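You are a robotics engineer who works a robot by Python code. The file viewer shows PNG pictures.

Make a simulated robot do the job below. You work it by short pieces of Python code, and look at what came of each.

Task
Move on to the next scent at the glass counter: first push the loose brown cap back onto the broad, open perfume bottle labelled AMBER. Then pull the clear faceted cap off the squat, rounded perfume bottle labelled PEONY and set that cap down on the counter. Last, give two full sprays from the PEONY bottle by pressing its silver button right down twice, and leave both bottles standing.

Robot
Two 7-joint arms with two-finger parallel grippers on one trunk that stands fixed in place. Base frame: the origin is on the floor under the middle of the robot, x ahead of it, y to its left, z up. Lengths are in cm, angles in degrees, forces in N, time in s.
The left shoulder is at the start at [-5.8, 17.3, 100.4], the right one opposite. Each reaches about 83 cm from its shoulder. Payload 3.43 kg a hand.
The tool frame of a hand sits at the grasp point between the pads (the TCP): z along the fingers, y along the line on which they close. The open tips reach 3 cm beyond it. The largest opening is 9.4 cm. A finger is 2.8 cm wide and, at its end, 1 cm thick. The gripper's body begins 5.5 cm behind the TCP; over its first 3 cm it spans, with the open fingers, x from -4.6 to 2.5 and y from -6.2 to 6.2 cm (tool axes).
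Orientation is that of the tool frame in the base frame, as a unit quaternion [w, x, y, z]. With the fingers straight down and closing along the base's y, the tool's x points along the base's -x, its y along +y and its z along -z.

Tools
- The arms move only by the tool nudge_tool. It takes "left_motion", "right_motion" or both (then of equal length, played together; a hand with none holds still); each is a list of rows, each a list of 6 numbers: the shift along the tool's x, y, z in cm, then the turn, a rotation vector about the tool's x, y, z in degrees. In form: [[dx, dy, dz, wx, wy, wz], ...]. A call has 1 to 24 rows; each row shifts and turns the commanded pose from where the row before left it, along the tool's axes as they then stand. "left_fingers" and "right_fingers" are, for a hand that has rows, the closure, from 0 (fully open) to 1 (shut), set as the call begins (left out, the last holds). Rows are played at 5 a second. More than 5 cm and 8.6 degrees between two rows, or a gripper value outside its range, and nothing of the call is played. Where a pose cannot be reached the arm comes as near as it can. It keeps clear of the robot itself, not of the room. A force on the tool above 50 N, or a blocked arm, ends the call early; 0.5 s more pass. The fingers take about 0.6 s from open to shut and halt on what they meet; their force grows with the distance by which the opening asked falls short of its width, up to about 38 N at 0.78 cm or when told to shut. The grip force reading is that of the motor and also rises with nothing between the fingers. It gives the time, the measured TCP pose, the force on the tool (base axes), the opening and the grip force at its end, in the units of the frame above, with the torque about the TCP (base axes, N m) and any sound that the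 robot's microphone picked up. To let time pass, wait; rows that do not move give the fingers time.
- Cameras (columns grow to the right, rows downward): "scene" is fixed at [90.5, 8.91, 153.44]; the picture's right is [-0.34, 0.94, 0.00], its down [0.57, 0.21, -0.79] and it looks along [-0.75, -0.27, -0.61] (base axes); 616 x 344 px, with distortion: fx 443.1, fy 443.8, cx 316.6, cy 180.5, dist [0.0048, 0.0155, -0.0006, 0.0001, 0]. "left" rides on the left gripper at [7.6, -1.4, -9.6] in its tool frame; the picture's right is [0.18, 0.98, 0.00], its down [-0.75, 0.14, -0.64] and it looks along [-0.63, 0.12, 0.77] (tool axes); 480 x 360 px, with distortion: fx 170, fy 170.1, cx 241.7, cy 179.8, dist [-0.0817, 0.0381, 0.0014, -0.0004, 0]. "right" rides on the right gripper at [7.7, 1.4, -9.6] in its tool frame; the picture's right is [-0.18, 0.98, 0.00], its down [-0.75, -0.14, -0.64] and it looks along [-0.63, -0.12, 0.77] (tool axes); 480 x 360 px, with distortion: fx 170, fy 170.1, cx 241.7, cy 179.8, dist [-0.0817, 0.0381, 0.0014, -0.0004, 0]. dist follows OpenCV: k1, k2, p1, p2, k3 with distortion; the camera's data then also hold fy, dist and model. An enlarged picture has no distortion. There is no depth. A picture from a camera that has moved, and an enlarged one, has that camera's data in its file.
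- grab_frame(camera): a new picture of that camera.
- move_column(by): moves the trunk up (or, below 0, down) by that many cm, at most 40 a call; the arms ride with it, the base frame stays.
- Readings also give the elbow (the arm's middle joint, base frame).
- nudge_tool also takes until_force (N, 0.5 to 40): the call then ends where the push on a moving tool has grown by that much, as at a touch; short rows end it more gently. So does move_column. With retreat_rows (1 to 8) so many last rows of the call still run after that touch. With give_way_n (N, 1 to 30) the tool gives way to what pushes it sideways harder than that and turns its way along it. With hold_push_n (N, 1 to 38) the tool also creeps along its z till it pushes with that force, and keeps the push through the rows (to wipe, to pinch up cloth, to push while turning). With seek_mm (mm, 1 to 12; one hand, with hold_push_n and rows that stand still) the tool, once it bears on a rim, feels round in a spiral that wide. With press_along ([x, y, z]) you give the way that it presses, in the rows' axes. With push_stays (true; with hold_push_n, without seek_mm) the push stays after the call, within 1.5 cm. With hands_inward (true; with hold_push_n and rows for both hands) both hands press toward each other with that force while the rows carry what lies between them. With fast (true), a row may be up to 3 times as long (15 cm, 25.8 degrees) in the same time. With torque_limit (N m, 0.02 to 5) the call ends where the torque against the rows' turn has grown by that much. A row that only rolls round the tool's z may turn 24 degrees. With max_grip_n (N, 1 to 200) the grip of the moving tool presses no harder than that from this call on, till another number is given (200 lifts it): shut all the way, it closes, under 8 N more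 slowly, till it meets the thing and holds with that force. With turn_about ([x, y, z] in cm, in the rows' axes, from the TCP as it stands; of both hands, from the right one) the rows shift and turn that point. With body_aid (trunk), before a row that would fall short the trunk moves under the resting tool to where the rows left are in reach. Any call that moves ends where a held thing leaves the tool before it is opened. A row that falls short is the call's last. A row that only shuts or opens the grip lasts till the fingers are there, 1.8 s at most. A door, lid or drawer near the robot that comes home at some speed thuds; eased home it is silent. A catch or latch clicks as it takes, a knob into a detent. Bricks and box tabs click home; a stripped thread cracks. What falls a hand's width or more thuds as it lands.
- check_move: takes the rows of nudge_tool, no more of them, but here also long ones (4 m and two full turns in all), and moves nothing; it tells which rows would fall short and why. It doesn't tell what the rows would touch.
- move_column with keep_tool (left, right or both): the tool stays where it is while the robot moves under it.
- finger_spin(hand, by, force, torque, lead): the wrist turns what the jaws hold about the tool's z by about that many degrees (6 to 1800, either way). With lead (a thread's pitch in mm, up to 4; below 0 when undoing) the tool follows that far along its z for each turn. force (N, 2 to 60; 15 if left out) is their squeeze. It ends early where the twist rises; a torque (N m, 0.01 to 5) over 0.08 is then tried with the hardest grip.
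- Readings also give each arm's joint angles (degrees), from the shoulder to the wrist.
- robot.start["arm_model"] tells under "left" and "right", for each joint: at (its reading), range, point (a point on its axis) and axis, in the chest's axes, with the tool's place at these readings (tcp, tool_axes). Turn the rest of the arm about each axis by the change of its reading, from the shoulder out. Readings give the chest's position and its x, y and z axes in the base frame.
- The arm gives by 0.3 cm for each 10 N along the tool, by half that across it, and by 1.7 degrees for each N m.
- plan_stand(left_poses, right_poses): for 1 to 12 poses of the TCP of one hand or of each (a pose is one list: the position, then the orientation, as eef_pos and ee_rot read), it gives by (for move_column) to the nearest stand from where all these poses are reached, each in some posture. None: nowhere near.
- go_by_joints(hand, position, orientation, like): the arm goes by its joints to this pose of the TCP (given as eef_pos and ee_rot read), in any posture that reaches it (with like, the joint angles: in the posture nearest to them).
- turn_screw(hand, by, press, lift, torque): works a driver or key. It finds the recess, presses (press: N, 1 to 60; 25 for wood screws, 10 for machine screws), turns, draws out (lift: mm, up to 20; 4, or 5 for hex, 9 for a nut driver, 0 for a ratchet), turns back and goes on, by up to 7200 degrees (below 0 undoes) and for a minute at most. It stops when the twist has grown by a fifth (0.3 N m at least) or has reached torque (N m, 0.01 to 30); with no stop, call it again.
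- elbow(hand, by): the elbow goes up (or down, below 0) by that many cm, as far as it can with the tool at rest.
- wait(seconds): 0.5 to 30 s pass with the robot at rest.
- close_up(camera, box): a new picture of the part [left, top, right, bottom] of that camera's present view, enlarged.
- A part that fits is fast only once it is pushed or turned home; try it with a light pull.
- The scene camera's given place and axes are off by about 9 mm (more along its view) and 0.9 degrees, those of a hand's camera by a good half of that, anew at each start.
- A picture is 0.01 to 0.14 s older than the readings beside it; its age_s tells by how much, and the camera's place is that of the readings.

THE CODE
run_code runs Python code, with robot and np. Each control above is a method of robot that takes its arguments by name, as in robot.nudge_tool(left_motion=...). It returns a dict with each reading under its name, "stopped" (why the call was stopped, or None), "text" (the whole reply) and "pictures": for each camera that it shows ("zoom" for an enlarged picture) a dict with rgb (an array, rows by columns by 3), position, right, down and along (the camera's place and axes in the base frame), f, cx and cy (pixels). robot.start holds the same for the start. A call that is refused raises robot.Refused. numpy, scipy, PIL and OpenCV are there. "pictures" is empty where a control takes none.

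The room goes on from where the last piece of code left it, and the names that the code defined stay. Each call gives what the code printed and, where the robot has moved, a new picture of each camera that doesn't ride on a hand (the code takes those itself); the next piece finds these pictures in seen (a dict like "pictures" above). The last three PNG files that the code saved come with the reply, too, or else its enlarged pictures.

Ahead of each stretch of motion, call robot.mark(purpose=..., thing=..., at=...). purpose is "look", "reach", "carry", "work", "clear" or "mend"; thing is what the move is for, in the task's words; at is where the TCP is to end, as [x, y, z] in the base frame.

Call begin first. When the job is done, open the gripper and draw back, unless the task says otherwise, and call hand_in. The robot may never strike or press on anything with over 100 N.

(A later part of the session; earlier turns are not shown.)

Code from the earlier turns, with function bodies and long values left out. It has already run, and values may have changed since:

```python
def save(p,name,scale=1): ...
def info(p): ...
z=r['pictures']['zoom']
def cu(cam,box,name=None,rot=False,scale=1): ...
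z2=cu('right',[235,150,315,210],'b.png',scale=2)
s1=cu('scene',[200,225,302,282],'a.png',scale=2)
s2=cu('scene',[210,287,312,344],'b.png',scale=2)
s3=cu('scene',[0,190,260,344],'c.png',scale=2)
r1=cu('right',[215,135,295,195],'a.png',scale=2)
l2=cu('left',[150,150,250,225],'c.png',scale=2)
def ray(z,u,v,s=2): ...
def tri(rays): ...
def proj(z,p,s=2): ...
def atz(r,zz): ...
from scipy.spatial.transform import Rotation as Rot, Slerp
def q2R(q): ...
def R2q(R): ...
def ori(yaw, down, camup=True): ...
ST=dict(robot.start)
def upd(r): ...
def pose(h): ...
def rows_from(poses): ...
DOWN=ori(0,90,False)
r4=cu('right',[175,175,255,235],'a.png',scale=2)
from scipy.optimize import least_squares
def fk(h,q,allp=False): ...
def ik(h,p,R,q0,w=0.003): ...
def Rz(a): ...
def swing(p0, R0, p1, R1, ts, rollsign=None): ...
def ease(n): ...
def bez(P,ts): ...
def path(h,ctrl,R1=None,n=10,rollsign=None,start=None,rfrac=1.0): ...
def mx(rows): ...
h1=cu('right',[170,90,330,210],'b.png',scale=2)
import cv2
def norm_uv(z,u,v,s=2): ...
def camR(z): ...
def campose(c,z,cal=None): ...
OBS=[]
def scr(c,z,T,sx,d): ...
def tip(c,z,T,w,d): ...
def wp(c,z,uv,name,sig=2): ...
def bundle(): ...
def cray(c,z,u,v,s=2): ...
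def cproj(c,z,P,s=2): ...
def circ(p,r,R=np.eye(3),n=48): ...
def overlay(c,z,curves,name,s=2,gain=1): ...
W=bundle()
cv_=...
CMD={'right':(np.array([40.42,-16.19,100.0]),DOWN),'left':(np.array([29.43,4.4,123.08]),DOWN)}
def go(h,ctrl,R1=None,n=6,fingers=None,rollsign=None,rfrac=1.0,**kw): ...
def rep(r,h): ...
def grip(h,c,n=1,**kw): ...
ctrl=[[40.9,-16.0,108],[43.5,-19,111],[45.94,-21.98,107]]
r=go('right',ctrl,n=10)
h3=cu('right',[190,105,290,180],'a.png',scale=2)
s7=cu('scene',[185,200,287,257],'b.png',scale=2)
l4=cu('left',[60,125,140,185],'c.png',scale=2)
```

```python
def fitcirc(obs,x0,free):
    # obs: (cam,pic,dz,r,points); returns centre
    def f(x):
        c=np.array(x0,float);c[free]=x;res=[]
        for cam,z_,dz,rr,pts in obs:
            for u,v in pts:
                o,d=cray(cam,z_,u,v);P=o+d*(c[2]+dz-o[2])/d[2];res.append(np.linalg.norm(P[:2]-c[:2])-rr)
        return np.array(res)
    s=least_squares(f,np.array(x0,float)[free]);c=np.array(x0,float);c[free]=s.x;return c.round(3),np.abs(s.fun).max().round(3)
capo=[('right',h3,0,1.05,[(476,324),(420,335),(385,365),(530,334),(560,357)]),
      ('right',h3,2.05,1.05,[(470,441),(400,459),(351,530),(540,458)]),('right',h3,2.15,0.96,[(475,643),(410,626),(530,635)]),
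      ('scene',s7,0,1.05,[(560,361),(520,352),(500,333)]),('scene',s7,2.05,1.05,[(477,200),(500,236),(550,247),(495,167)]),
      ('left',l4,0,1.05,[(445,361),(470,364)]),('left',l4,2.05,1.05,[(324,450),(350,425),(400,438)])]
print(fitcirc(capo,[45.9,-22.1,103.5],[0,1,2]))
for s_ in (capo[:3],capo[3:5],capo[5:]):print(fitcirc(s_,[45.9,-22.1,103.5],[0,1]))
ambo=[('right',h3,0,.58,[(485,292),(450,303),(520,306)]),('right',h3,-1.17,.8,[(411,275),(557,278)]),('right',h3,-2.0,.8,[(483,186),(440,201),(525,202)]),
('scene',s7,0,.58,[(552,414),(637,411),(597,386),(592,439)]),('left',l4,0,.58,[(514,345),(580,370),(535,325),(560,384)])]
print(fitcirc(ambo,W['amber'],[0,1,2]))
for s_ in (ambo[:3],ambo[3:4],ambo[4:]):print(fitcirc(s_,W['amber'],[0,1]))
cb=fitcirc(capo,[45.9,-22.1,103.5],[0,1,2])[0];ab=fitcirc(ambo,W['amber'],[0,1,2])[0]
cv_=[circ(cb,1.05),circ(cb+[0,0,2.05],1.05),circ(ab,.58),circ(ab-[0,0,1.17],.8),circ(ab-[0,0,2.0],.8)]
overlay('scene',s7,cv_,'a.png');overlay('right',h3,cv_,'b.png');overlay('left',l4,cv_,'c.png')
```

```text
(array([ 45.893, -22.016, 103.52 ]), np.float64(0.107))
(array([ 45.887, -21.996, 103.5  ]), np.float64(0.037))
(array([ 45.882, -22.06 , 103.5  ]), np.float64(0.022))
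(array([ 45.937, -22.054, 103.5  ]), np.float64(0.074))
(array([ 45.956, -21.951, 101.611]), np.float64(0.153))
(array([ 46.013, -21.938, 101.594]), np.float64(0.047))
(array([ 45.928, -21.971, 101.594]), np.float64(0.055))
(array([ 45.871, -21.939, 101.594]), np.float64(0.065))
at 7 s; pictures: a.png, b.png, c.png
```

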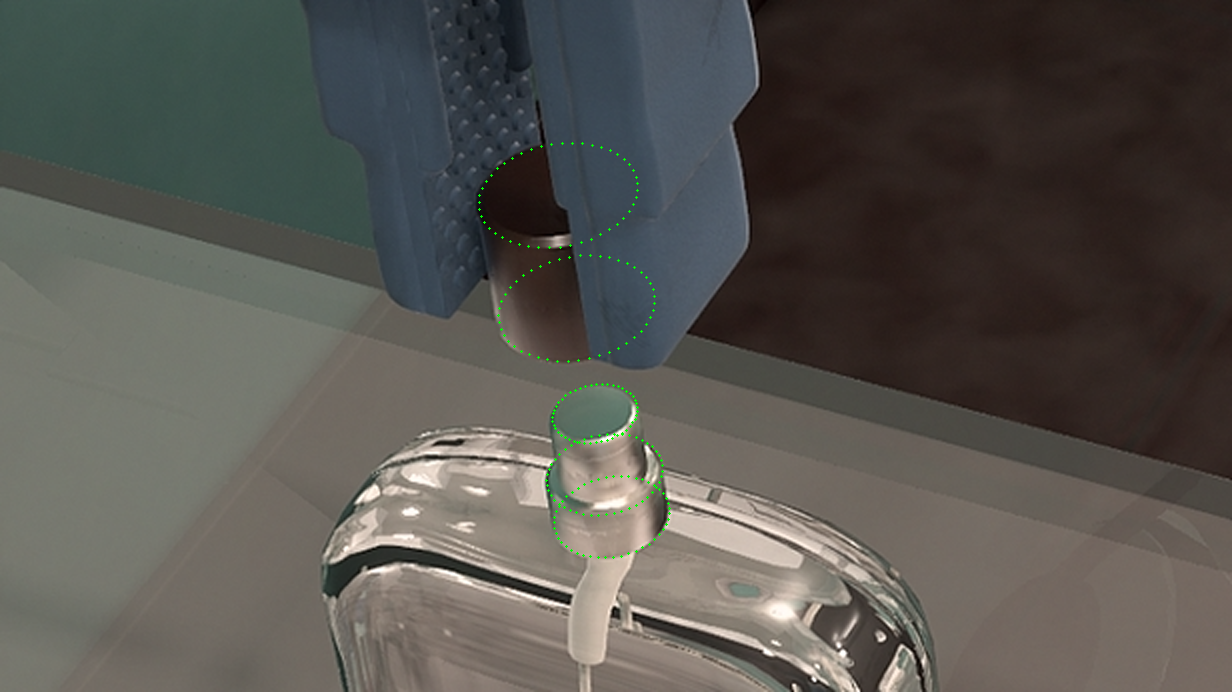

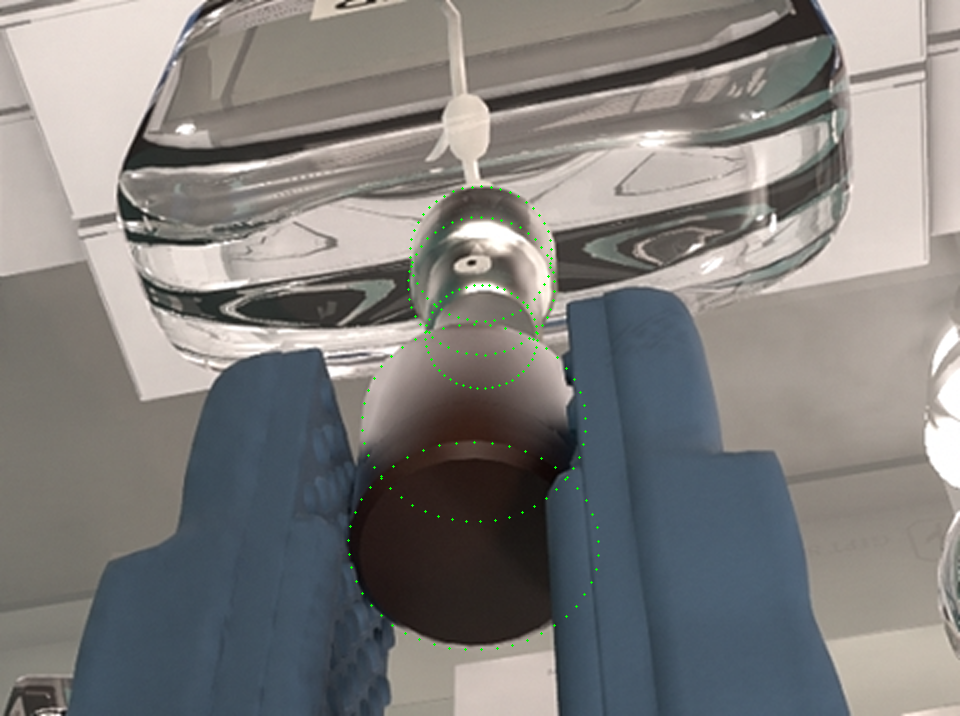

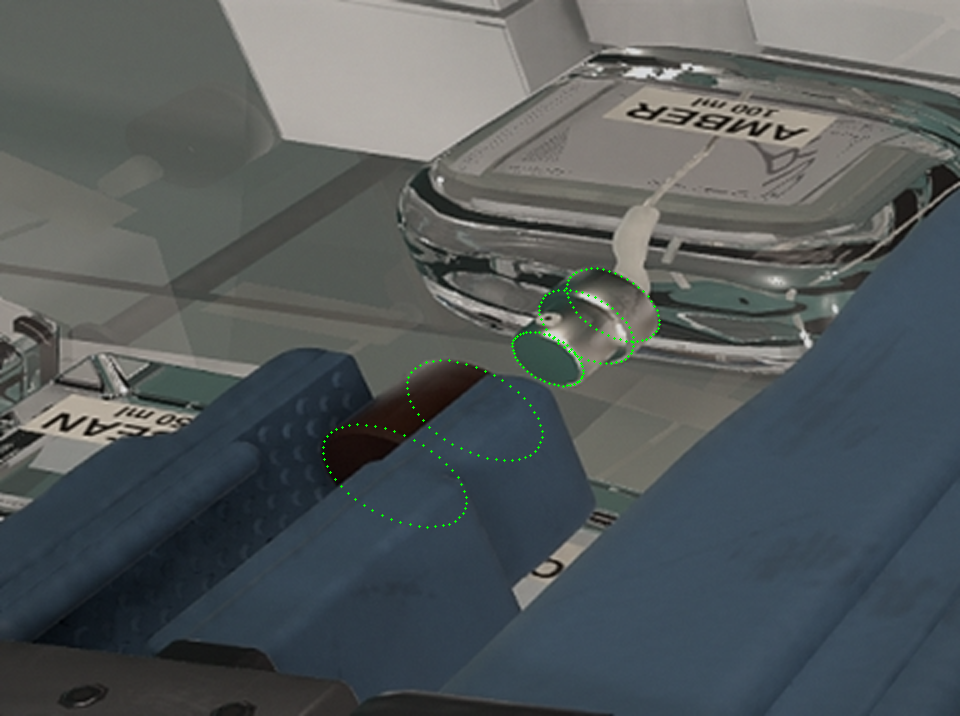

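```python
robot.mark(purpose='carry',thing='brown cap onto the AMBER bottle',at=[45.98,-21.91,103.3])
r=go('right',[[45.98,-21.91,106.5],[45.98,-21.91,106],[45.98,-21.91,103.2]],n=10,until_force=4)
h4=cu('right',[190,105,290,180],'a.png',scale=2)
s8=cu('scene',[185,215,287,272],'b.png',scale=2)
l5=cu('left',[60,125,140,185],'c.png',scale=2)
```

```text
t 9.7 stop None cmd [ 45.98 -21.91 103.2 ] pos [45.96, -22.04, 103.42] [0.001, -0.001, 1.0, 0.0] F [0.7, 0.5, 2.7] M [0.01, 0.01, -0.02] w 2.0 37.4
    heard: snap
at 10 s; pictures: scene, a.png, b.png, c.png
```

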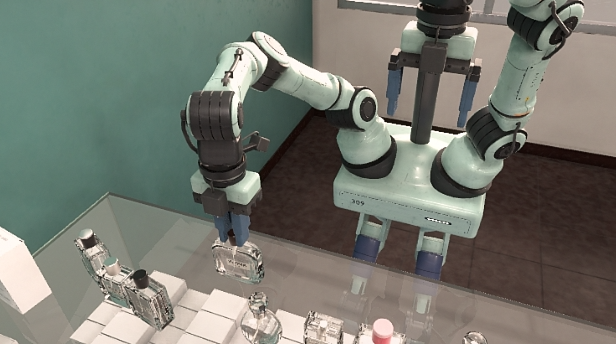

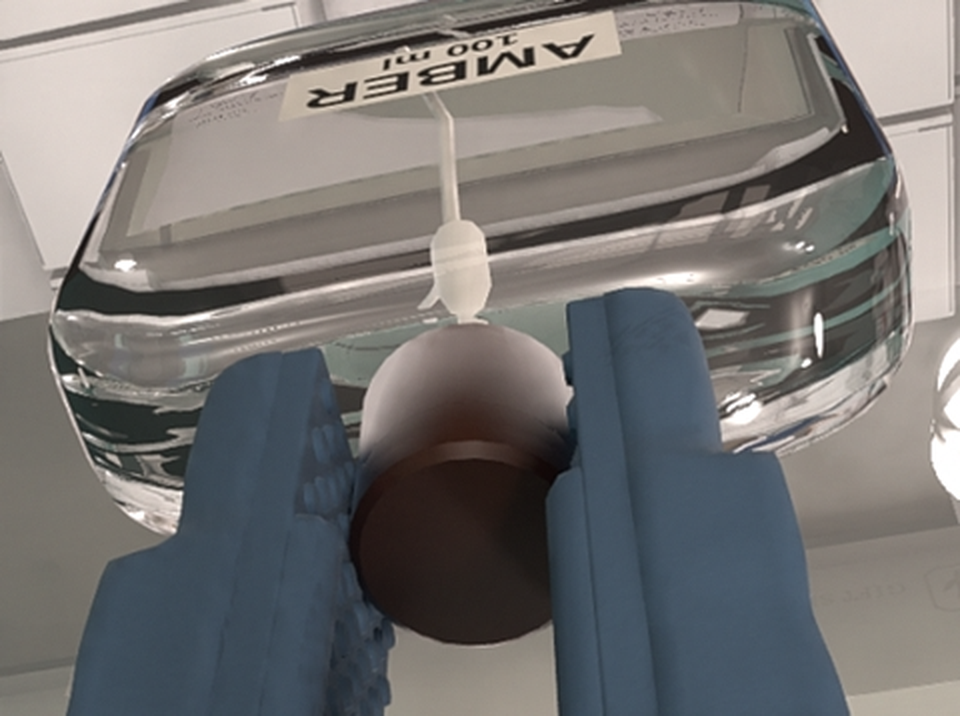

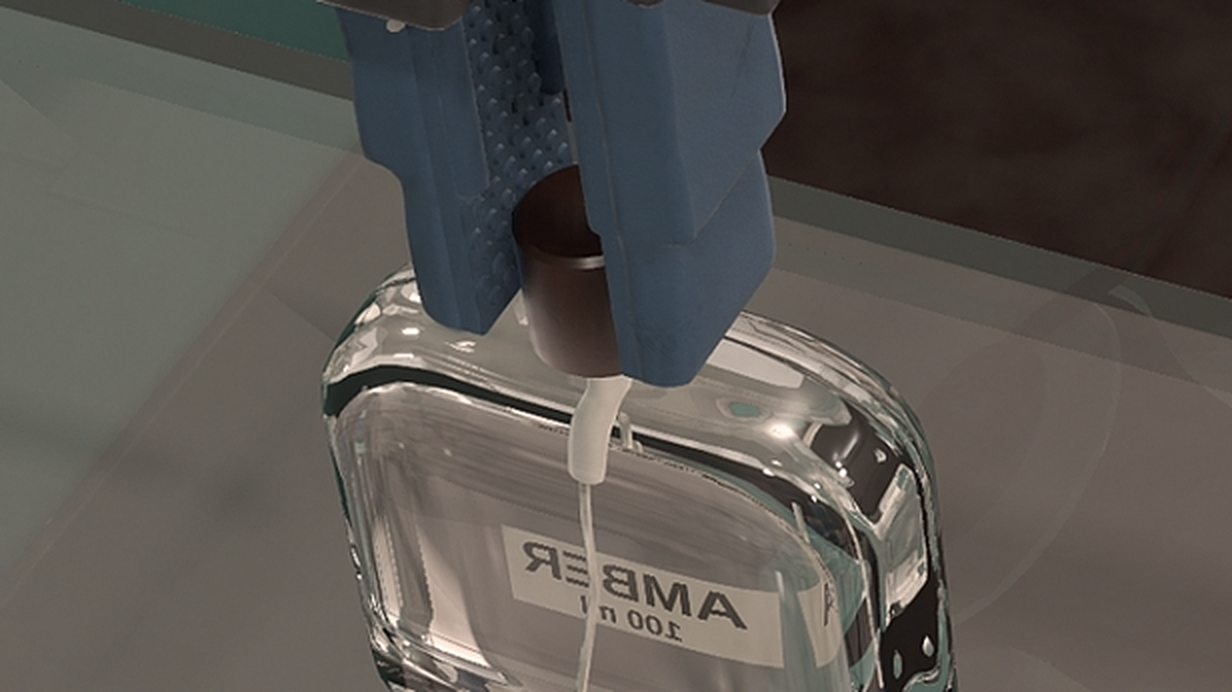

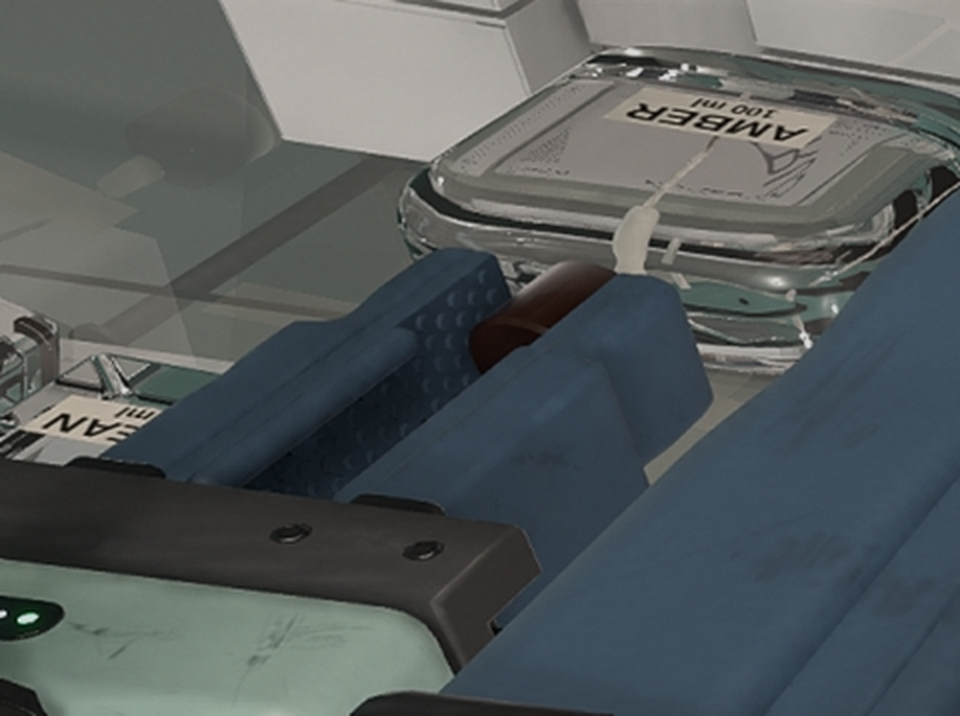

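```python
robot.mark(purpose='work',thing='brown cap on the AMBER bottle',at=[45.98,-21.91,103.1])
r=go('right',[[45.98,-21.91,102.7]],n=4,until_force=11)
s9=cu('scene',[185,215,287,272],'b.png',scale=2)
```

```text
t 10.7 stop None cmd [ 45.98 -21.91 102.7 ] pos [45.97, -22.05, 103.45] [0.002, 0.0, 1.0, 0.001] F [0.6, 2.1, 10.4] M [0.01, 0.05, 0.01] w 2.0 37.9
at 11 s; pictures: scene, b.png
```

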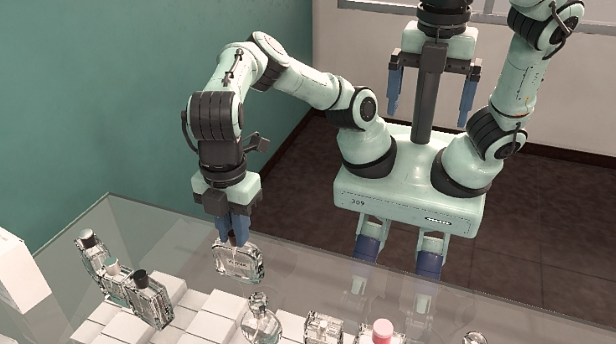

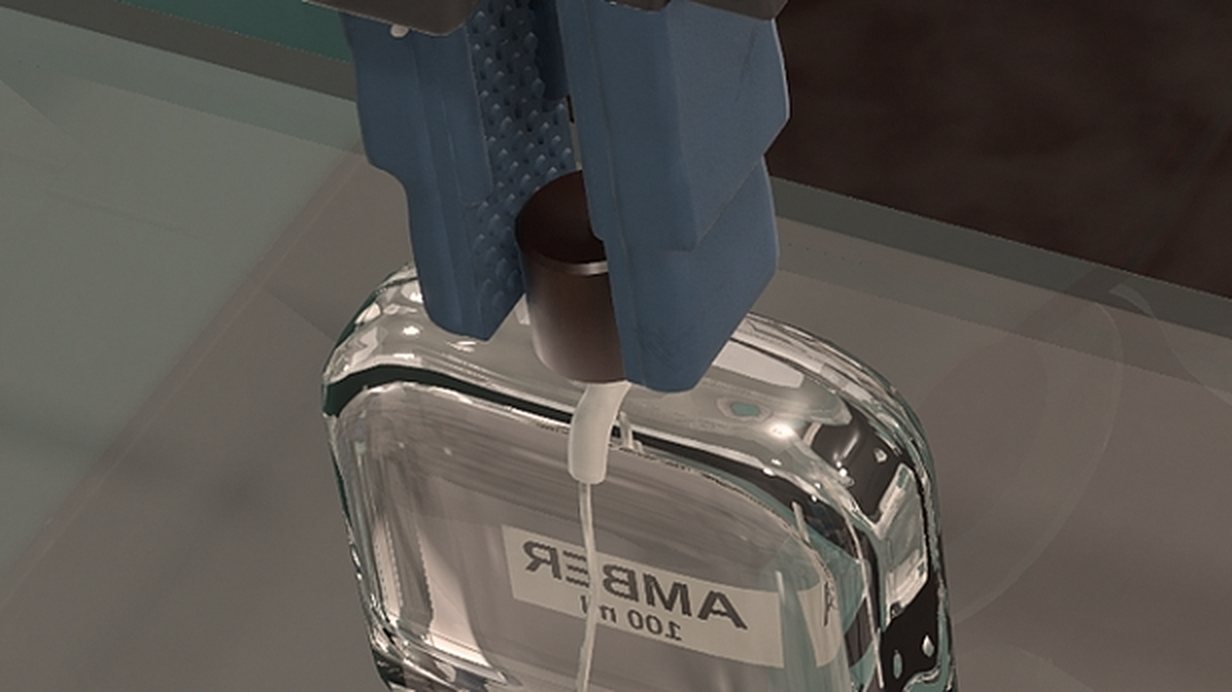

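```python
robot.mark(purpose='work',thing='brown cap on the AMBER bottle',at=[45.98,-21.91,103.5])
r=upd(robot.nudge_tool(right_motion=[[0,0,-.3,0,0,0],[0,0,-.3,0,0,0],[0,0,-.2,0,0,0]]+[[0]*6]*4));CMD['right']=(CMD['right'][0]+[0,0,.8],DOWN);rep(r,'right')
s10=cu('scene',[185,215,287,272],'b.png',scale=2)
h5=cu('right',[190,105,290,180],'a.png',scale=2)
def shift(a,b,box):
    x0,y0,x1,y1=box
    A=cv2.cvtColor(a['rgb'].astype(np.uint8),cv2.COLOR_RGB2GRAY)[y0:y1,x0:x1].astype(np.float32);B=cv2.cvtColor(b['rgb'].astype(np.uint8),cv2.COLOR_RGB2GRAY)[y0:y1,x0:x1].astype(np.float32)
    return np.round(cv2.phaseCorrelate(A,B,cv2.createHanningWindow(A.shape[::-1],cv2.CV_32F))[0],2)
for a_,b_ in ((s8,s9),(s9,s10)):print('bottle',shift(a_,b_,(160,220,470,340)),'hand',shift(a_,b_,(170,20,400,130)))
```

```text
t 12.2 stop None cmd [ 45.98 -21.91 103.5 ] pos [46.03, -22.09, 103.44] [0.0, 0.0, 1.0, 0.001] F [-0.2, -0.1, -2.6] M [0.02, -0.03, 0.02] w 2.0 38.2
bottle [ 0.04 -0.15] hand [1.94 2.65]
bottle [-5.14 -1.2 ] hand [-5.65 -1.38]
at 12 s; pictures: scene, b.png, a.png
```

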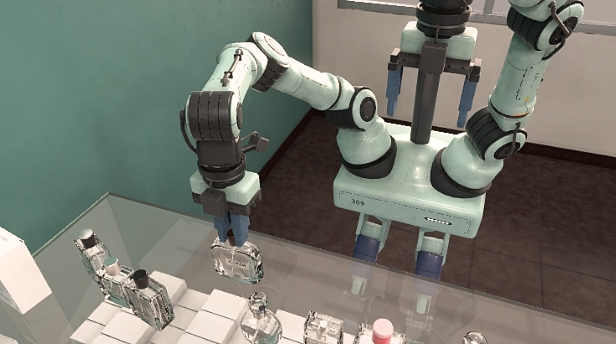

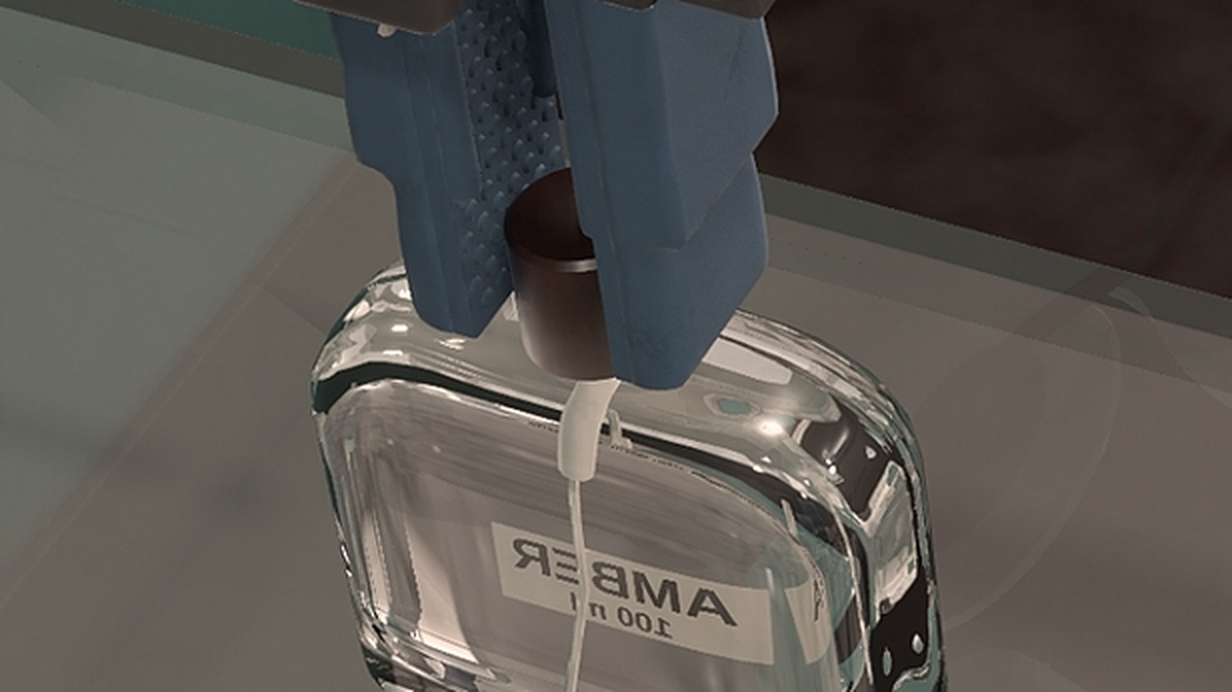

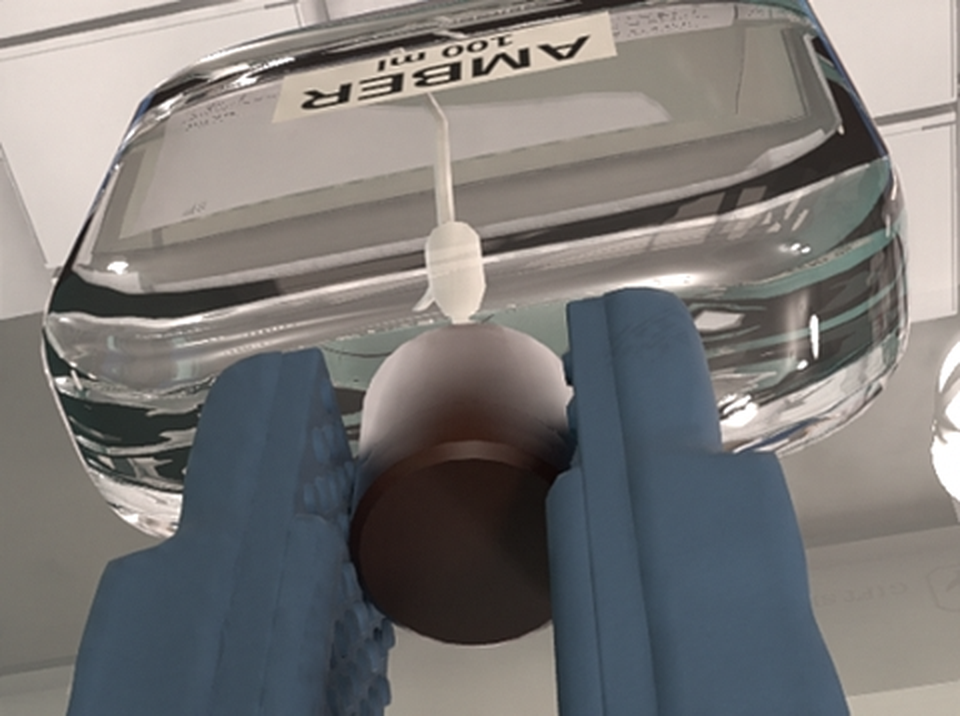

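```python
s11=cu('scene',[235,287,352,344],None)
ax=np.array([56.2,-12.45,0])
cv_=[circ(ax+[0,0,94.4],3.2),circ(ax+[0,0,97.5],1.05),circ(ax+[0,0,100.5],1.6),circ(ax+[0,0,101.8],0.9)]
overlay('scene',s2,cv_,'a.png');overlay('right',z2,cv_,'b.png')
save(s11,'c.png',2)
print('lily bottom front',atz(cray('left',l2,421,178),91.5),atz(cray('left',l2,582,199),91.5))
for zz in (96.5,97,97.5):print('lily top',zz,[atz(cray('left',l2,*uv),zz) for uv in ((379,288),(558,315),(543,437),(361,413))],[atz(cray('scene',z,*uv,1),zz) for uv in ((334,260),(420,287),(318,296))])
print('rose bottom front',atz(cray('left',l2,653,183),91.5),atz(cray('left',l2,858,204),91.5))
print('amber',[atz(cray('right',r1,*uv),zz) for uv,zz in (((563,485),97.5),((200,500),97.5),((535,310),92.5),((210,350),92.5))])
print('cedar',[atz(cray('right',r4,*uv),zz) for uv,zz in (((540,196),91.5),((743,198),91.5),((525,458),99.3),((740,458),99.3))], tri([cray('scene',s3,652,381),cray('right',r4,626,490)]))
```

```text
lily bottom front [54.13 -5.2  91.5 ] [54.05 -0.1  91.5 ]
lily top 96.5 [array([54.56, -5.36, 96.5 ]), array([ 5.468e+01, -9.000e-02,  9.650e+01]), array([59.98, -0.28, 96.5 ]), array([59.92, -6.  , 96.5 ])] [array([52.25, -5.96, 96.5 ]), array([52.24, -0.59, 96.5 ]), array([54.89, -5.93, 96.5 ])]
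lily top 97 [array([54.11, -5.23, 97.  ]), array([ 5.424e+01, -4.000e-02,  9.700e+01]), array([59.46, -0.23, 97.  ]), array([59.4 , -5.87, 97.  ])] [array([52.59, -5.82, 97.  ]), array([52.59, -0.5 , 97.  ]), array([55.2 , -5.79, 97.  ])]
lily top 97.5 [array([53.67, -5.11, 97.5 ]), array([5.379e+01, 1.000e-02, 9.750e+01]), array([58.94, -0.17, 97.5 ]), array([58.88, -5.74, 97.5 ])] [array([52.93, -5.68, 97.5 ]), array([52.93, -0.4 , 97.5 ]), array([55.52, -5.64, 97.5 ])]
rose bottom front [53.01  2.09 91.5 ] [52.66  8.68 91.5 ]
amber [array([ 47.12, -17.5 ,  97.5 ]), array([ 45.83, -26.52,  97.5 ]), array([ 45.19, -17.52,  92.5 ]), array([ 44.79, -26.2 ,  92.5 ])]
cedar [array([ 56.6 , -33.75,  91.5 ]), array([ 57.93, -27.52,  91.5 ]), array([ 59.68, -34.33,  99.3 ]), array([ 60.93, -28.13,  99.3 ])] (array([ 58.73, -30.91, 101.71]), [0.02, 0.02])
at 12 s; pictures: a.png, b.png, c.png
```

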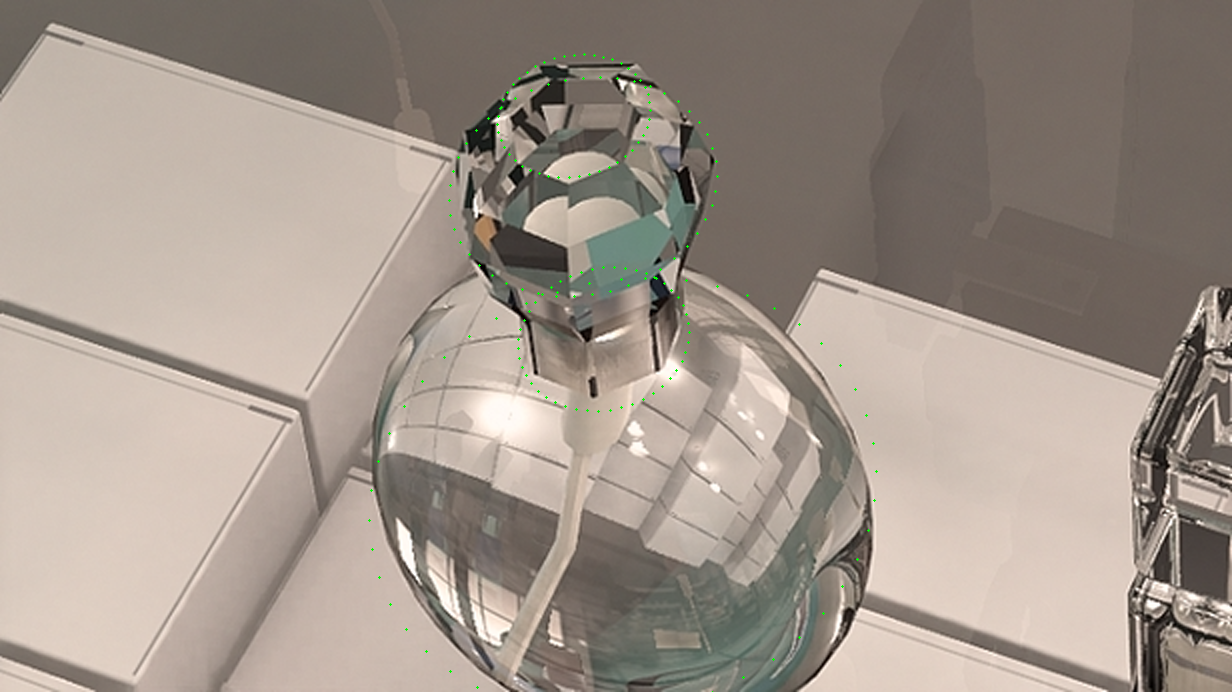

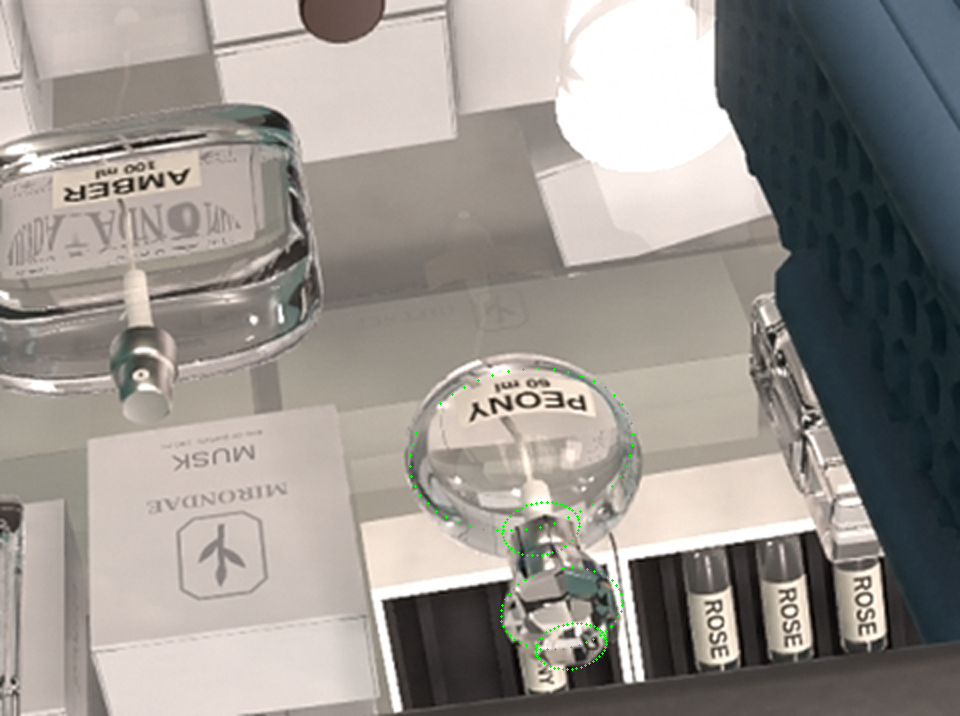

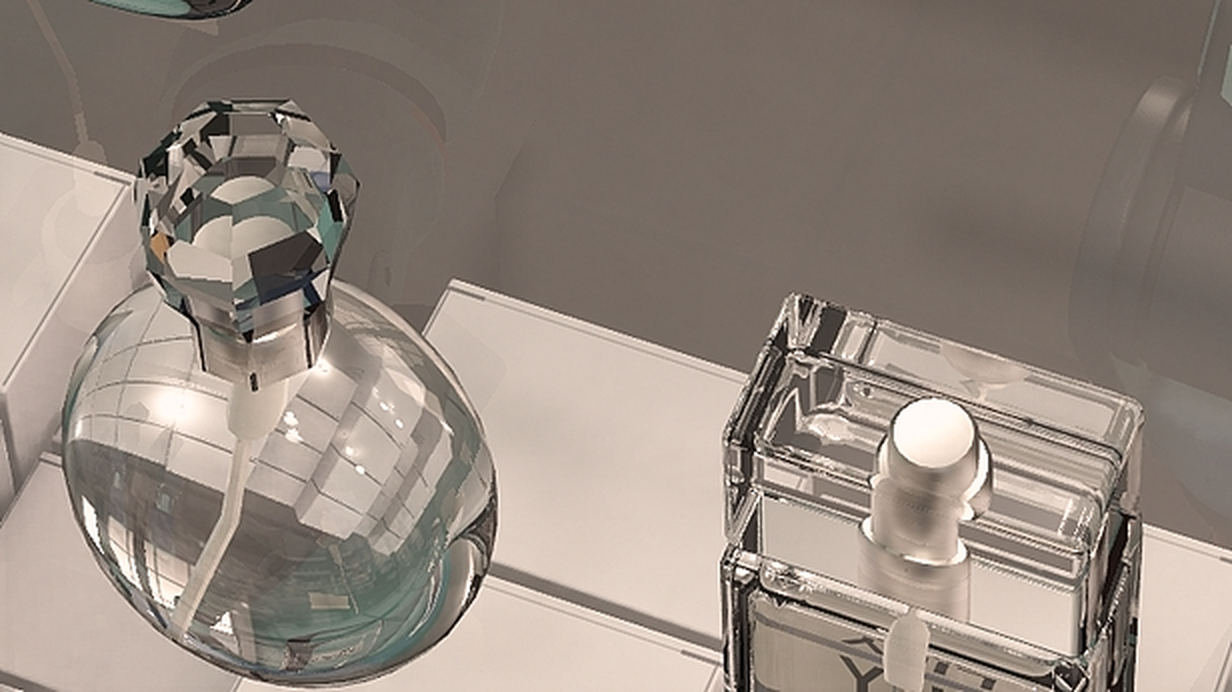

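```python
sil=[('scene',s11,[(62,440),(75,370),(105,315),(140,288),(340,283),(400,312),(455,370),(490,450),(497,520),(480,590),(440,645),(380,680),(310,688),(230,670),(160,628),(100,560),(72,500)]),
('right',z2,[(405,455),(415,410),(450,370),(510,353),(570,364),(620,402),(642,458),(630,505),(595,542),(490,556),(440,528),(413,490)]),
('left',l2,[(225,176),(258,205),(277,255),(262,305),(220,340),(170,352)])]
RAYS=[cray(c,z_,*uv) for c,z_,pts in sil for uv in pts]
def f(x):
    c=x[:3];A=np.diag(1/x[3:6])@Rz(x[6]).T;res=[]
    for o,d in RAYS:
        oo=A@(o-c);dd=A@d;dd/=np.linalg.norm(dd);res.append(np.linalg.norm(np.cross(oo,dd))-1)
    return np.r_[np.array(res)*3/.05,(c[2]+x[5]-97.7)/.3]
s=least_squares(f,[56.2,-12.4,94.4,2.4,3.3,3.2,0]);print(s.x.round(2),np.abs(s.fun).max())
print('label',tri([cray('right',z2,462,426)]*1+[(np.array([54,-14,90.]),np.array([0,0,1.]))]),[atz(cray('right',z2,*uv),94.8) for uv in ((462,426),(596,416))])
# collision model
def boxpts(lo,hi,st=0.5):
    g=[np.linspace(l,h,max(2,int(np.ceil((h-l)/st))+1)) for l,h in zip(lo,hi)];P=np.stack(np.meshgrid(*g),-1).reshape(-1,3)
    m=np.zeros(len(P),bool)
    for k in range(3):m|=np.isclose(P[:,k],lo[k])|np.isclose(P[:,k],hi[k])
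    return P[m]
def cyl(c,r,z0,z1,st=.5): return np.vstack([circ([c[0],c[1],zz],rr,n=max(8,int(2*np.pi*rr/st))) for zz in np.linspace(z0,z1,max(2,int((z1-z0)/st)+1)) for rr in ([r] if z0<zz<z1 else [r,r*.66,r*.33])])
def handparts(h,w):
    d={}
    F=np.vstack([boxpts([-1.4,w/2,0],[1.4,w/2+1.05,3]),boxpts([-1.6,w/2,-4.5],[1.6,w/2+1.6,0.4]),boxpts([-1.6,w/2,-7.5],[1.6,w/2+1.7,-4.5])])
    d['fing']=np.vstack([F,F*[1,-1,1]])
    d['body']=boxpts([-2.5,-5,-11.5],[2.5,5,-5.5]);d['hous']=boxpts([-4.6,-1.7,-9.8],[-2.3,1.7,-5.5])
    d['wrist']=np.vstack([cyl([0,0],3.7,-16,-11.5),boxpts([-4,-4.6,-24.5],[4,4.6,-16],.8)])
    sg=1 if h=='right' else -1
    Rc=np.array([[-0.18*sg,0.98,0],[-0.75,-0.14*sg,-0.64],[-0.63,-0.12*sg,0.77]]).T
    d['cam']=np.vstack([boxpts([-1.8,-1.4,-2.8],[1.8,1.4,0.1])@Rc.T+[7.65,1.4*sg,-9.6],boxpts([3,-.6+sg,-13],[8,.6+sg,-11])])
    return d
def placed(h,p,R,w):return {k:v@R.T+p for k,v in handparts(h,w).items()}
from scipy.spatial import cKDTree
ENV={'amber':np.vstack([boxpts([-1.6,-4.6,91.5],[1.6,4.6,99.5])@Rz(-4.5).T+[45.97,-22.1,0],cyl([45.97,-22.1],1.05,99.5,101.9)]),
'lily':boxpts([53.6,-5.45,91.5],[57.6,0.1,100]),'rose':np.vstack([boxpts([52.6,2,91.5],[56.3,8.8,99]),cyl([54.45,5.5],1.3,99,101.2)]),
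'cedar':np.vstack([boxpts([-1.7,-3.3,91.5],[1.7,3.3,99.5])@Rz(-12).T+[58.73,-30.9,0],cyl([58.73,-30.9],1.2,99.5,101.8)]),
'ocean':boxpts([54.8,-41.3,91.5],[59.5,-35.2,100.3]),'vetiver':boxpts([53.5,-48.5,91.5],[58.5,-42,103.5])}
ET={k:cKDTree(v) for k,v in ENV.items()}
def clear_env(H):
    out={}
    for e,T in ET.items():
        d=min((T.query(v,distance_upper_bound=4)[0].min(),k) for k,v in H.items())
        if d[0]<4:out[e]=(round(float(d[0]),1),d[1])
    d=min((v[v[:,0]>33][:,2].min()-91.5 if (v[:,0]>33).any() else 99,k) for k,v in H.items())
    if d[0]<4:out['counter']=(round(float(d[0]),1),d[1])
    return out
def clear_hh(A,B):
    return sorted((round(float(cKDTree(a).query(b)[0].min()),1),ka,kb) for ka,a in A.items() for kb,b in B.items())[:3]
PB=s.x[:3].copy();PC=np.array([56.15,-12.46,100.6])
for yaw in (-10,-15,-20):
  for dn in (20,25,30):
    R=ori(yaw,dn);p=PB+[0,0,.3]-1.5*R[:,2];print(yaw,dn,clear_env(placed('left',p,R,8.2)),clear_env(placed('left',p-4*R[:,2],R,8.2)))
    if yaw==-15:
      for ry,rd in ((60,40),(60,30),(50,40)):
        R2=ori(ry,rd);p2=PC-1.7*R2[:,2];print('     ',ry,rd,clear_hh(placed('left',p,R,6.6),placed('right',p2,R2,5)),clear_env(placed('right',p2,R2,5)))
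```

```text
[ 56.25 -12.43  94.44   2.51   3.35   3.47  -6.61] 1.3405010639359882
label (array([ 54.01, -14.07,  95.26]), [0.07, 0.07]) [array([ 54.45, -14.09,  94.8 ]), array([ 54.81, -10.35,  94.8 ])]
-10 20 {'amber': (0.8, 'fing'), 'lily': (0.7, 'fing'), 'counter': (1.3, 'hous')} {'amber': (0.9, 'fing'), 'lily': (0.8, 'fing'), 'counter': (2.7, 'hous')}
-10 25 {'amber': (0.8, 'fing'), 'lily': (0.7, 'fing'), 'counter': (1.3, 'fing')} {'amber': (0.9, 'fing'), 'lily': (0.7, 'fing'), 'counter': (3.0, 'fing')}
-10 30 {'amber': (0.8, 'fing'), 'lily': (0.7, 'fing'), 'counter': (1.3, 'fing')} {'amber': (0.9, 'fing'), 'lily': (0.7, 'fing'), 'counter': (3.3, 'fing')}
-15 20 {'amber': (1.4, 'fing'), 'lily': (0.4, 'fing'), 'counter': (1.3, 'hous')} {'amber': (1.5, 'fing'), 'lily': (0.4, 'fing'), 'counter': (2.7, 'hous')}
      60 40 [(1.4, 'body', 'fing'), (2.4, 'fing', 'fing'), (2.5, 'cam', 'body')] {'amber': (3.0, 'hous'), 'lily': (3.7, 'fing')}
      60 30 [(1.2, 'body', 'fing'), (2.2, 'body', 'body'), (2.3, 'fing', 'fing')] {'amber': (1.6, 'hous'), 'lily': (3.8, 'fing')}
      50 40 [(1.3, 'body', 'fing'), (1.4, 'cam', 'body'), (1.9, 'cam', 'fing')] {'amber': (2.7, 'hous'), 'lily': (3.4, 'fing')}
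-15 25 {'amber': (1.4, 'fing'), 'lily': (0.4, 'fing'), 'counter': (1.3, 'fing')} {'amber': (1.5, 'fing'), 'lily': (0.4, 'fing'), 'counter': (3.0, 'fing')}
      60 40 [(0.8, 'body', 'fing'), (2.1, 'fing', 'fing'), (2.3, 'cam', 'body')] {'amber': (3.0, 'hous'), 'lily': (3.7, 'fing')}
      60 30 [(0.7, 'body', 'fing'), (1.6, 'body', 'body'), (2.0, 'fing', 'fing')] {'amber': (1.6, 'hous'), 'lily': (3.8, 'fing')}
      50 40 [(0.7, 'body', 'fing'), (1.2, 'cam', 'body'), (1.8, 'cam', 'fing')] {'amber': (2.7, 'hous'), 'lily': (3.4, 'fing')}
-15 30 {'amber': (1.4, 'fing'), 'lily': (0.3, 'fing'), 'counter': (1.3, 'fing')} {'amber': (1.5, 'fing'), 'lily': (0.4, 'fing'), 'counter': (3.3, 'fing')}
      60 40 [(0.3, 'body', 'fing'), (1.7, 'body', 'body'), (1.9, 'fing', 'fing')] {'amber': (3.0, 'hous'), 'lily': (3.7, 'fing')}
      60 30 [(0.2, 'body', 'fing'), (1.1, 'body', 'body'), (1.4, 'fing', 'fing')] {'amber': (1.6, 'hous'), 'lily': (3.8, 'fing')}
      50 40 [(0.1, 'body', 'fing'), (1.1, 'body', 'body'), (1.1, 'cam', 'body')] {'amber': (2.7, 'hous'), 'lily': (3.4, 'fing')}
-20 20 {'amber': (1.9, 'fing'), 'lily': (0.2, 'fing'), 'counter': (1.3, 'hous')} {'amber': (2.0, 'fing'), 'lily': (0.1, 'fing'), 'counter': (2.7, 'hous')}
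-20 25 {'amber': (1.9, 'fing'), 'lily': (0.1, 'fing'), 'counter': (1.3, 'fing')} {'amber': (2.0, 'fing'), 'lily': (0.1, 'fing'), 'counter': (3.0, 'fing')}
-20 30 {'amber': (1.9, 'fing'), 'lily': (0.1, 'fing'), 'counter': (1.3, 'fing')} {'amber': (2.0, 'fing'), 'lily': (0.1, 'fing'), 'counter': (3.3, 'fing')}
at 12 s; pictures: none, as the robot has not moved
```

```python
RLg=ori(-10,20);pLg=PB+[0,0,.3]-1.7*RLg[:,2]
RRg=ori(60,40);pRg=PC-1.7*RRg[:,2]
print(clear_env(placed('left',pLg,RLg,8.1)))
for dz in (0,2,4):print(clear_hh(placed('left',pLg,RLg,6.6),placed('right',pRg+[0,0,dz],RRg,4.8)))
def flat(n,a=(0.4,0.75)):
    w=np.ones(n);w[:len(a)]=a;w[-len(a):]=a[::-1];return np.r_[0,np.cumsum(w)]/w.sum()
ts=flat(24)
pLpre=pLg-5.5*RLg[:,2]-0.5*RLg[:,1]
p0=CMD['left'][0]
PLs=bez([p0,[33,-1,113],pLpre-9*RLg[:,2]-2*RLg[:,1],pLpre],ts)
OL,roll=swing(p0,DOWN,p0,RLg,ts,1);print(roll)
rv=Rot.from_matrix(DOWN.T@RLg).as_rotvec();print(np.degrees(rv))
if rv[2]<0: rv=rv*(1-2*np.pi/np.linalg.norm(rv))
LP=[(PLs[i],DOWN@Rot.from_rotvec(rv*ts[i]).as_matrix()) for i in range(25)]
pR1=np.array([45.98,-21.91,107.0]);pRpre=pRg-5*RRg[:,2]
PRs=bez([pR1,[47,-21.5,109.5],pRpre-3*RRg[:,2],pRpre],ts);OR,roll=swing(pR1,DOWN,pR1,RRg,ts)
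RP=[(PRs[i],OR[i][1]) for i in range(25)]
print(mx(rows_from(LP)),mx(rows_from(RP)))
ql=np.array(ST['left_joint angles']);qr=np.array(ST['right_joint angles'])
for i in range(25):
    ql,el=ik('left',*LP[i],ql);qr,er=ik('right',*RP[i],qr)
    if i%2==0:
        A=placed('left',*LP[i],8.1);B=placed('right',*RP[i],5)
        print(i,LP[i][0].round(1),ql.round(0),round(el,1),fk('left',ql,True)[2][3].round(0),qr.round(0),round(er,1),clear_env(A),clear_env(B),clear_hh(A,B)[0])
print(robot.check_move(left_motion=rows_from([LP[0]]+LP[::2]+[(pLg,RLg)]*2),right_motion=rows_from([CMD['right']]+RP[::2]+[(pRg,RRg),(pRg+[0,0,4],RRg)]))['text'])
```

```text
{'amber': (0.8, 'fing'), 'lily': (0.8, 'fing'), 'counter': (1.4, 'hous')}
[(1.5, 'body', 'fing'), (2.0, 'cam', 'body'), (2.3, 'fing', 'fing')]
[(2.1, 'cam', 'fing'), (2.7, 'cam', 'body'), (2.9, 'body', 'fing')]
[(2.1, 'cam', 'fing'), (3.5, 'cam', 'body'), (4.1, 'body', 'fing')]
190.0
[  98.42341528    8.61093306 -140.56320435]
(np.float64(1.65), np.float64(8.44)) (np.float64(0.46), np.float64(5.83))
0 [ 29.4   4.4 123.1] [-53.  16. -12.  60. -18. 110.  35.] 0.0 [  7.  19. 130.] [ 15.  35.  49.  54. -48. 100.  18.] 0.0 {} {'amber': (2.4, 'fing')} (18.3, 'fing', 'cam')
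2 [ 30.    3.6 121.5] [-54.  19. -11.  62. -23. 109.  28.] 0.0 [  7.  18. 130.] [ 15.  34.  49.  53. -46.  99.  24.] 0.0 {} {'amber': (2.6, 'fing')} (16.4, 'fing', 'cam')
4 [ 31.2   2.1 118.8] [-55.  22.  -9.  66. -31. 107.  17.] 0.0 [  8.  16. 130.] [ 16.  34.  49.  52. -43.  96.  33.] 0.0 {} {'amber': (2.7, 'fing')} (13.7, 'body', 'cam')
6 [ 32.5   0.7 116.1] [-56.  25.  -8.  71. -39. 103.   8.] 0.0 [  8.  14. 129.] [ 17.  34.  49.  52. -40.  93.  43.] 0.0 {} {'amber': (2.5, 'fing')} (10.7, 'hous', 'cam')
8 [ 34.   -0.7 113.4] [-57.  28.  -7.  76. -47.  98.  -1.] 0.0 [  9.  12. 129.] [ 19.  34.  49.  52. -36.  89.  53.] 0.0 {} {'amber': (2.2, 'fing')} (8.8, 'hous', 'cam')
10 [ 35.6  -2.1 110.9] [-58.  30.  -7.  82. -56.  93.  -8.] 0.0 [  9.  11. 129.] [ 20.  34.  49.  53. -32.  85.  62.] 0.0 {} {'amber': (1.9, 'fing')} (7.4, 'hous', 'cam')
12 [ 37.3  -3.4 108.4] [-58.  33.  -7.  88. -65.  86. -15.] 0.0 [  9.  10. 128.] [ 22.  34.  49.  54. -29.  81.  72.] 0.0 {} {'amber': (2.1, 'fing')} (7.5, 'body', 'cam')
14 [ 39.1  -4.8 106. ] [-58.  34.  -7.  94. -75.  79. -20.] 0.0 [ 10.   9. 128.] [ 24.  34.  49.  56. -25.  77.  81.] 0.0 {} {'amber': (2.7, 'fing')} (9.2, 'fing', 'cam')
16 [ 41.1  -6.1 103.7] [-57.  36.  -8.  99. -86.  72. -25.] 0.0 [ 11.   8. 127.] [ 25.  34.  49.  58. -20.  72.  89.] 0.0 {} {'amber': (3.0, 'fing')} (7.4, 'fing', 'fing')
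18 [ 43.2  -7.4 101.5] [-56.  38. -10. 103. -98.  64. -29.] 0.0 [ 11.   8. 126.] [ 27.  34.  49.  60. -16.  68.  97.] 0.0 {} {'amber': (3.3, 'fing')} (4.7, 'fing', 'fing')
20 [45.5 -8.8 99.6] [ -53.   40.  -12.  105. -112.   56.  -33.] 0.0 [ 12.   8. 126.] [ 29.  35.  49.  62. -11.  63. 105.] 0.0 {'amber': (2.7, 'fing')} {'amber': (3.8, 'fing')} (2.9, 'fing', 'fing')
22 [ 48.1 -10.   97.9] [ -50.   41.  -14.  105. -127.   47.  -37.] 0.0 [ 14.   8. 125.] [ 31.  35.  49.  64.  -7.  59. 112.] 0.0 {'amber': (1.8, 'fing'), 'lily': (2.1, 'fing'), 'counter': (3.6, 'fing')} {} (2.9, 'fing', 'fing')
24 [ 49.7 -10.8  97.2] [ -47.   42.  -14.  103. -136.   41.  -39.] 0.0 [ 15.   9. 124.] [ 32.  35.  49.  66.  -4.  56. 116.] 0.0 {'amber': (1.4, 'fing'), 'lily': (0.8, 'fing'), 'counter': (3.3, 'hous')} {'amber': (3.4, 'hous')} (3.7, 'fing', 'fing')
every row is in reach
at 12 s; pictures: scene
```

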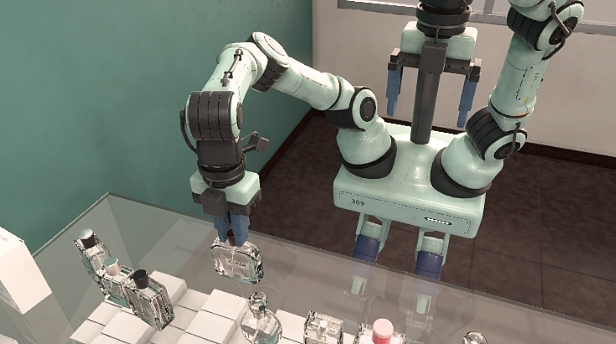

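```python
robot.mark(purpose='clear',thing='brown cap on the AMBER bottle',at=[45.98,-21.91,107.3])
r=go('right',[[45.98,-21.91,103.28]],n=1)
r=grip('right',0.46)
r=go('right',[[45.98,-21.91,107.3]],n=4)
h6=cu('right',[190,105,290,180],'a.png',scale=2)
s12=cu('scene',[185,215,287,272],'b.png',scale=2)
l6=cu('left',[60,125,140,185],'c.png',scale=2)
pLpre=pLg-7.5*RLg[:,2]-0.8*RLg[:,1]
PLs=bez([p0,[32,-1,114],pLpre-8*RLg[:,2]-2*RLg[:,1],pLpre],ts)
LP=[(PLs[i],DOWN@Rot.from_rotvec(rv*ts[i]).as_matrix()) for i in range(25)]
pR1=CMD['right'][0];pRpre=pRg-6*RRg[:,2]
PRs=bez([pR1,[47,-22,110],pRpre-3*RRg[:,2],pRpre],ts);OR,roll=swing(pR1,DOWN,pR1,RRg,ts)
RP=[(PRs[i],OR[i][1]) for i in range(25)]
for i in range(0,25,2):
    A=placed('left',*LP[i],8.1);B=placed('right',*RP[i],5.1)
    print(i,LP[i][0].round(1),clear_env(A),clear_env(B),clear_hh(A,B)[0])
```

```text
t 12.7 stop None cmd [ 45.98 -21.91 103.28] pos [46.14, -22.12, 103.39] [0.0, 0.0, 1.0, 0.001] F [1.0, -0.4, -1.7] M [0.0, 0.03, -0.04] w 2.0 37.9
t 13.2 stop None cmd [ 45.98 -21.91 103.28] pos [46.13, -22.12, 103.42] [0.001, 0.0, 1.0, 0.001] F [-0.1, 0.3, 0.5] M [0.01, -0.03, -0.02] w 5.13 0.0
t 14.6 stop None cmd [ 45.98 -21.91 107.3 ] pos [45.89, -22.3, 107.37] [0.001, 0.0, 1.0, 0.001] F [-0.4, 0.1, -0.7] M [0.01, -0.02, 0.0] w 5.13 0.1
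0 [ 29.4   4.4 123.1] {} {'amber': (2.7, 'fing')} (18.2, 'fing', 'cam')
2 [ 29.9   3.5 121.6] {} {'amber': (3.0, 'fing')} (16.4, 'fing', 'cam')
4 [ 30.9   2.1 119. ] {} {'amber': (3.1, 'fing')} (13.9, 'body', 'cam')
6 [ 32.1   0.7 116.4] {} {'amber': (2.9, 'fing')} (11.1, 'hous', 'cam')
8 [ 33.4  -0.7 113.8] {} {'amber': (2.7, 'fing')} (9.5, 'hous', 'cam')
10 [ 34.8  -2.  111.4] {} {'amber': (2.3, 'fing')} (8.2, 'hous', 'cam')
12 [ 36.4  -3.2 108.9] {} {'amber': (2.2, 'fing')} (8.4, 'body', 'cam')
14 [ 38.1  -4.5 106.6] {} {'amber': (2.5, 'fing')} (10.1, 'fing', 'cam')
16 [ 39.9  -5.7 104.3] {} {'amber': (3.2, 'fing')} (8.7, 'fing', 'fing')
18 [ 41.9  -6.9 102.2] {} {'amber': (3.5, 'fing')} (6.0, 'fing', 'fing')
20 [ 44.   -8.2 100.3] {'amber': (3.5, 'fing')} {'amber': (3.8, 'fing')} (4.0, 'fing', 'fing')
22 [46.4 -9.4 98.6] {'amber': (2.3, 'fing'), 'lily': (3.7, 'fing')} {} (3.4, 'fing', 'fing')
24 [ 47.9 -10.1  97.9] {'amber': (1.8, 'fing'), 'lily': (1.6, 'fing'), 'counter': (3.9, 'hous')} {'amber': (3.9, 'hous')} (4.2, 'fing', 'fing')
at 15 s; pictures: scene, a.png, b.png, c.png
```

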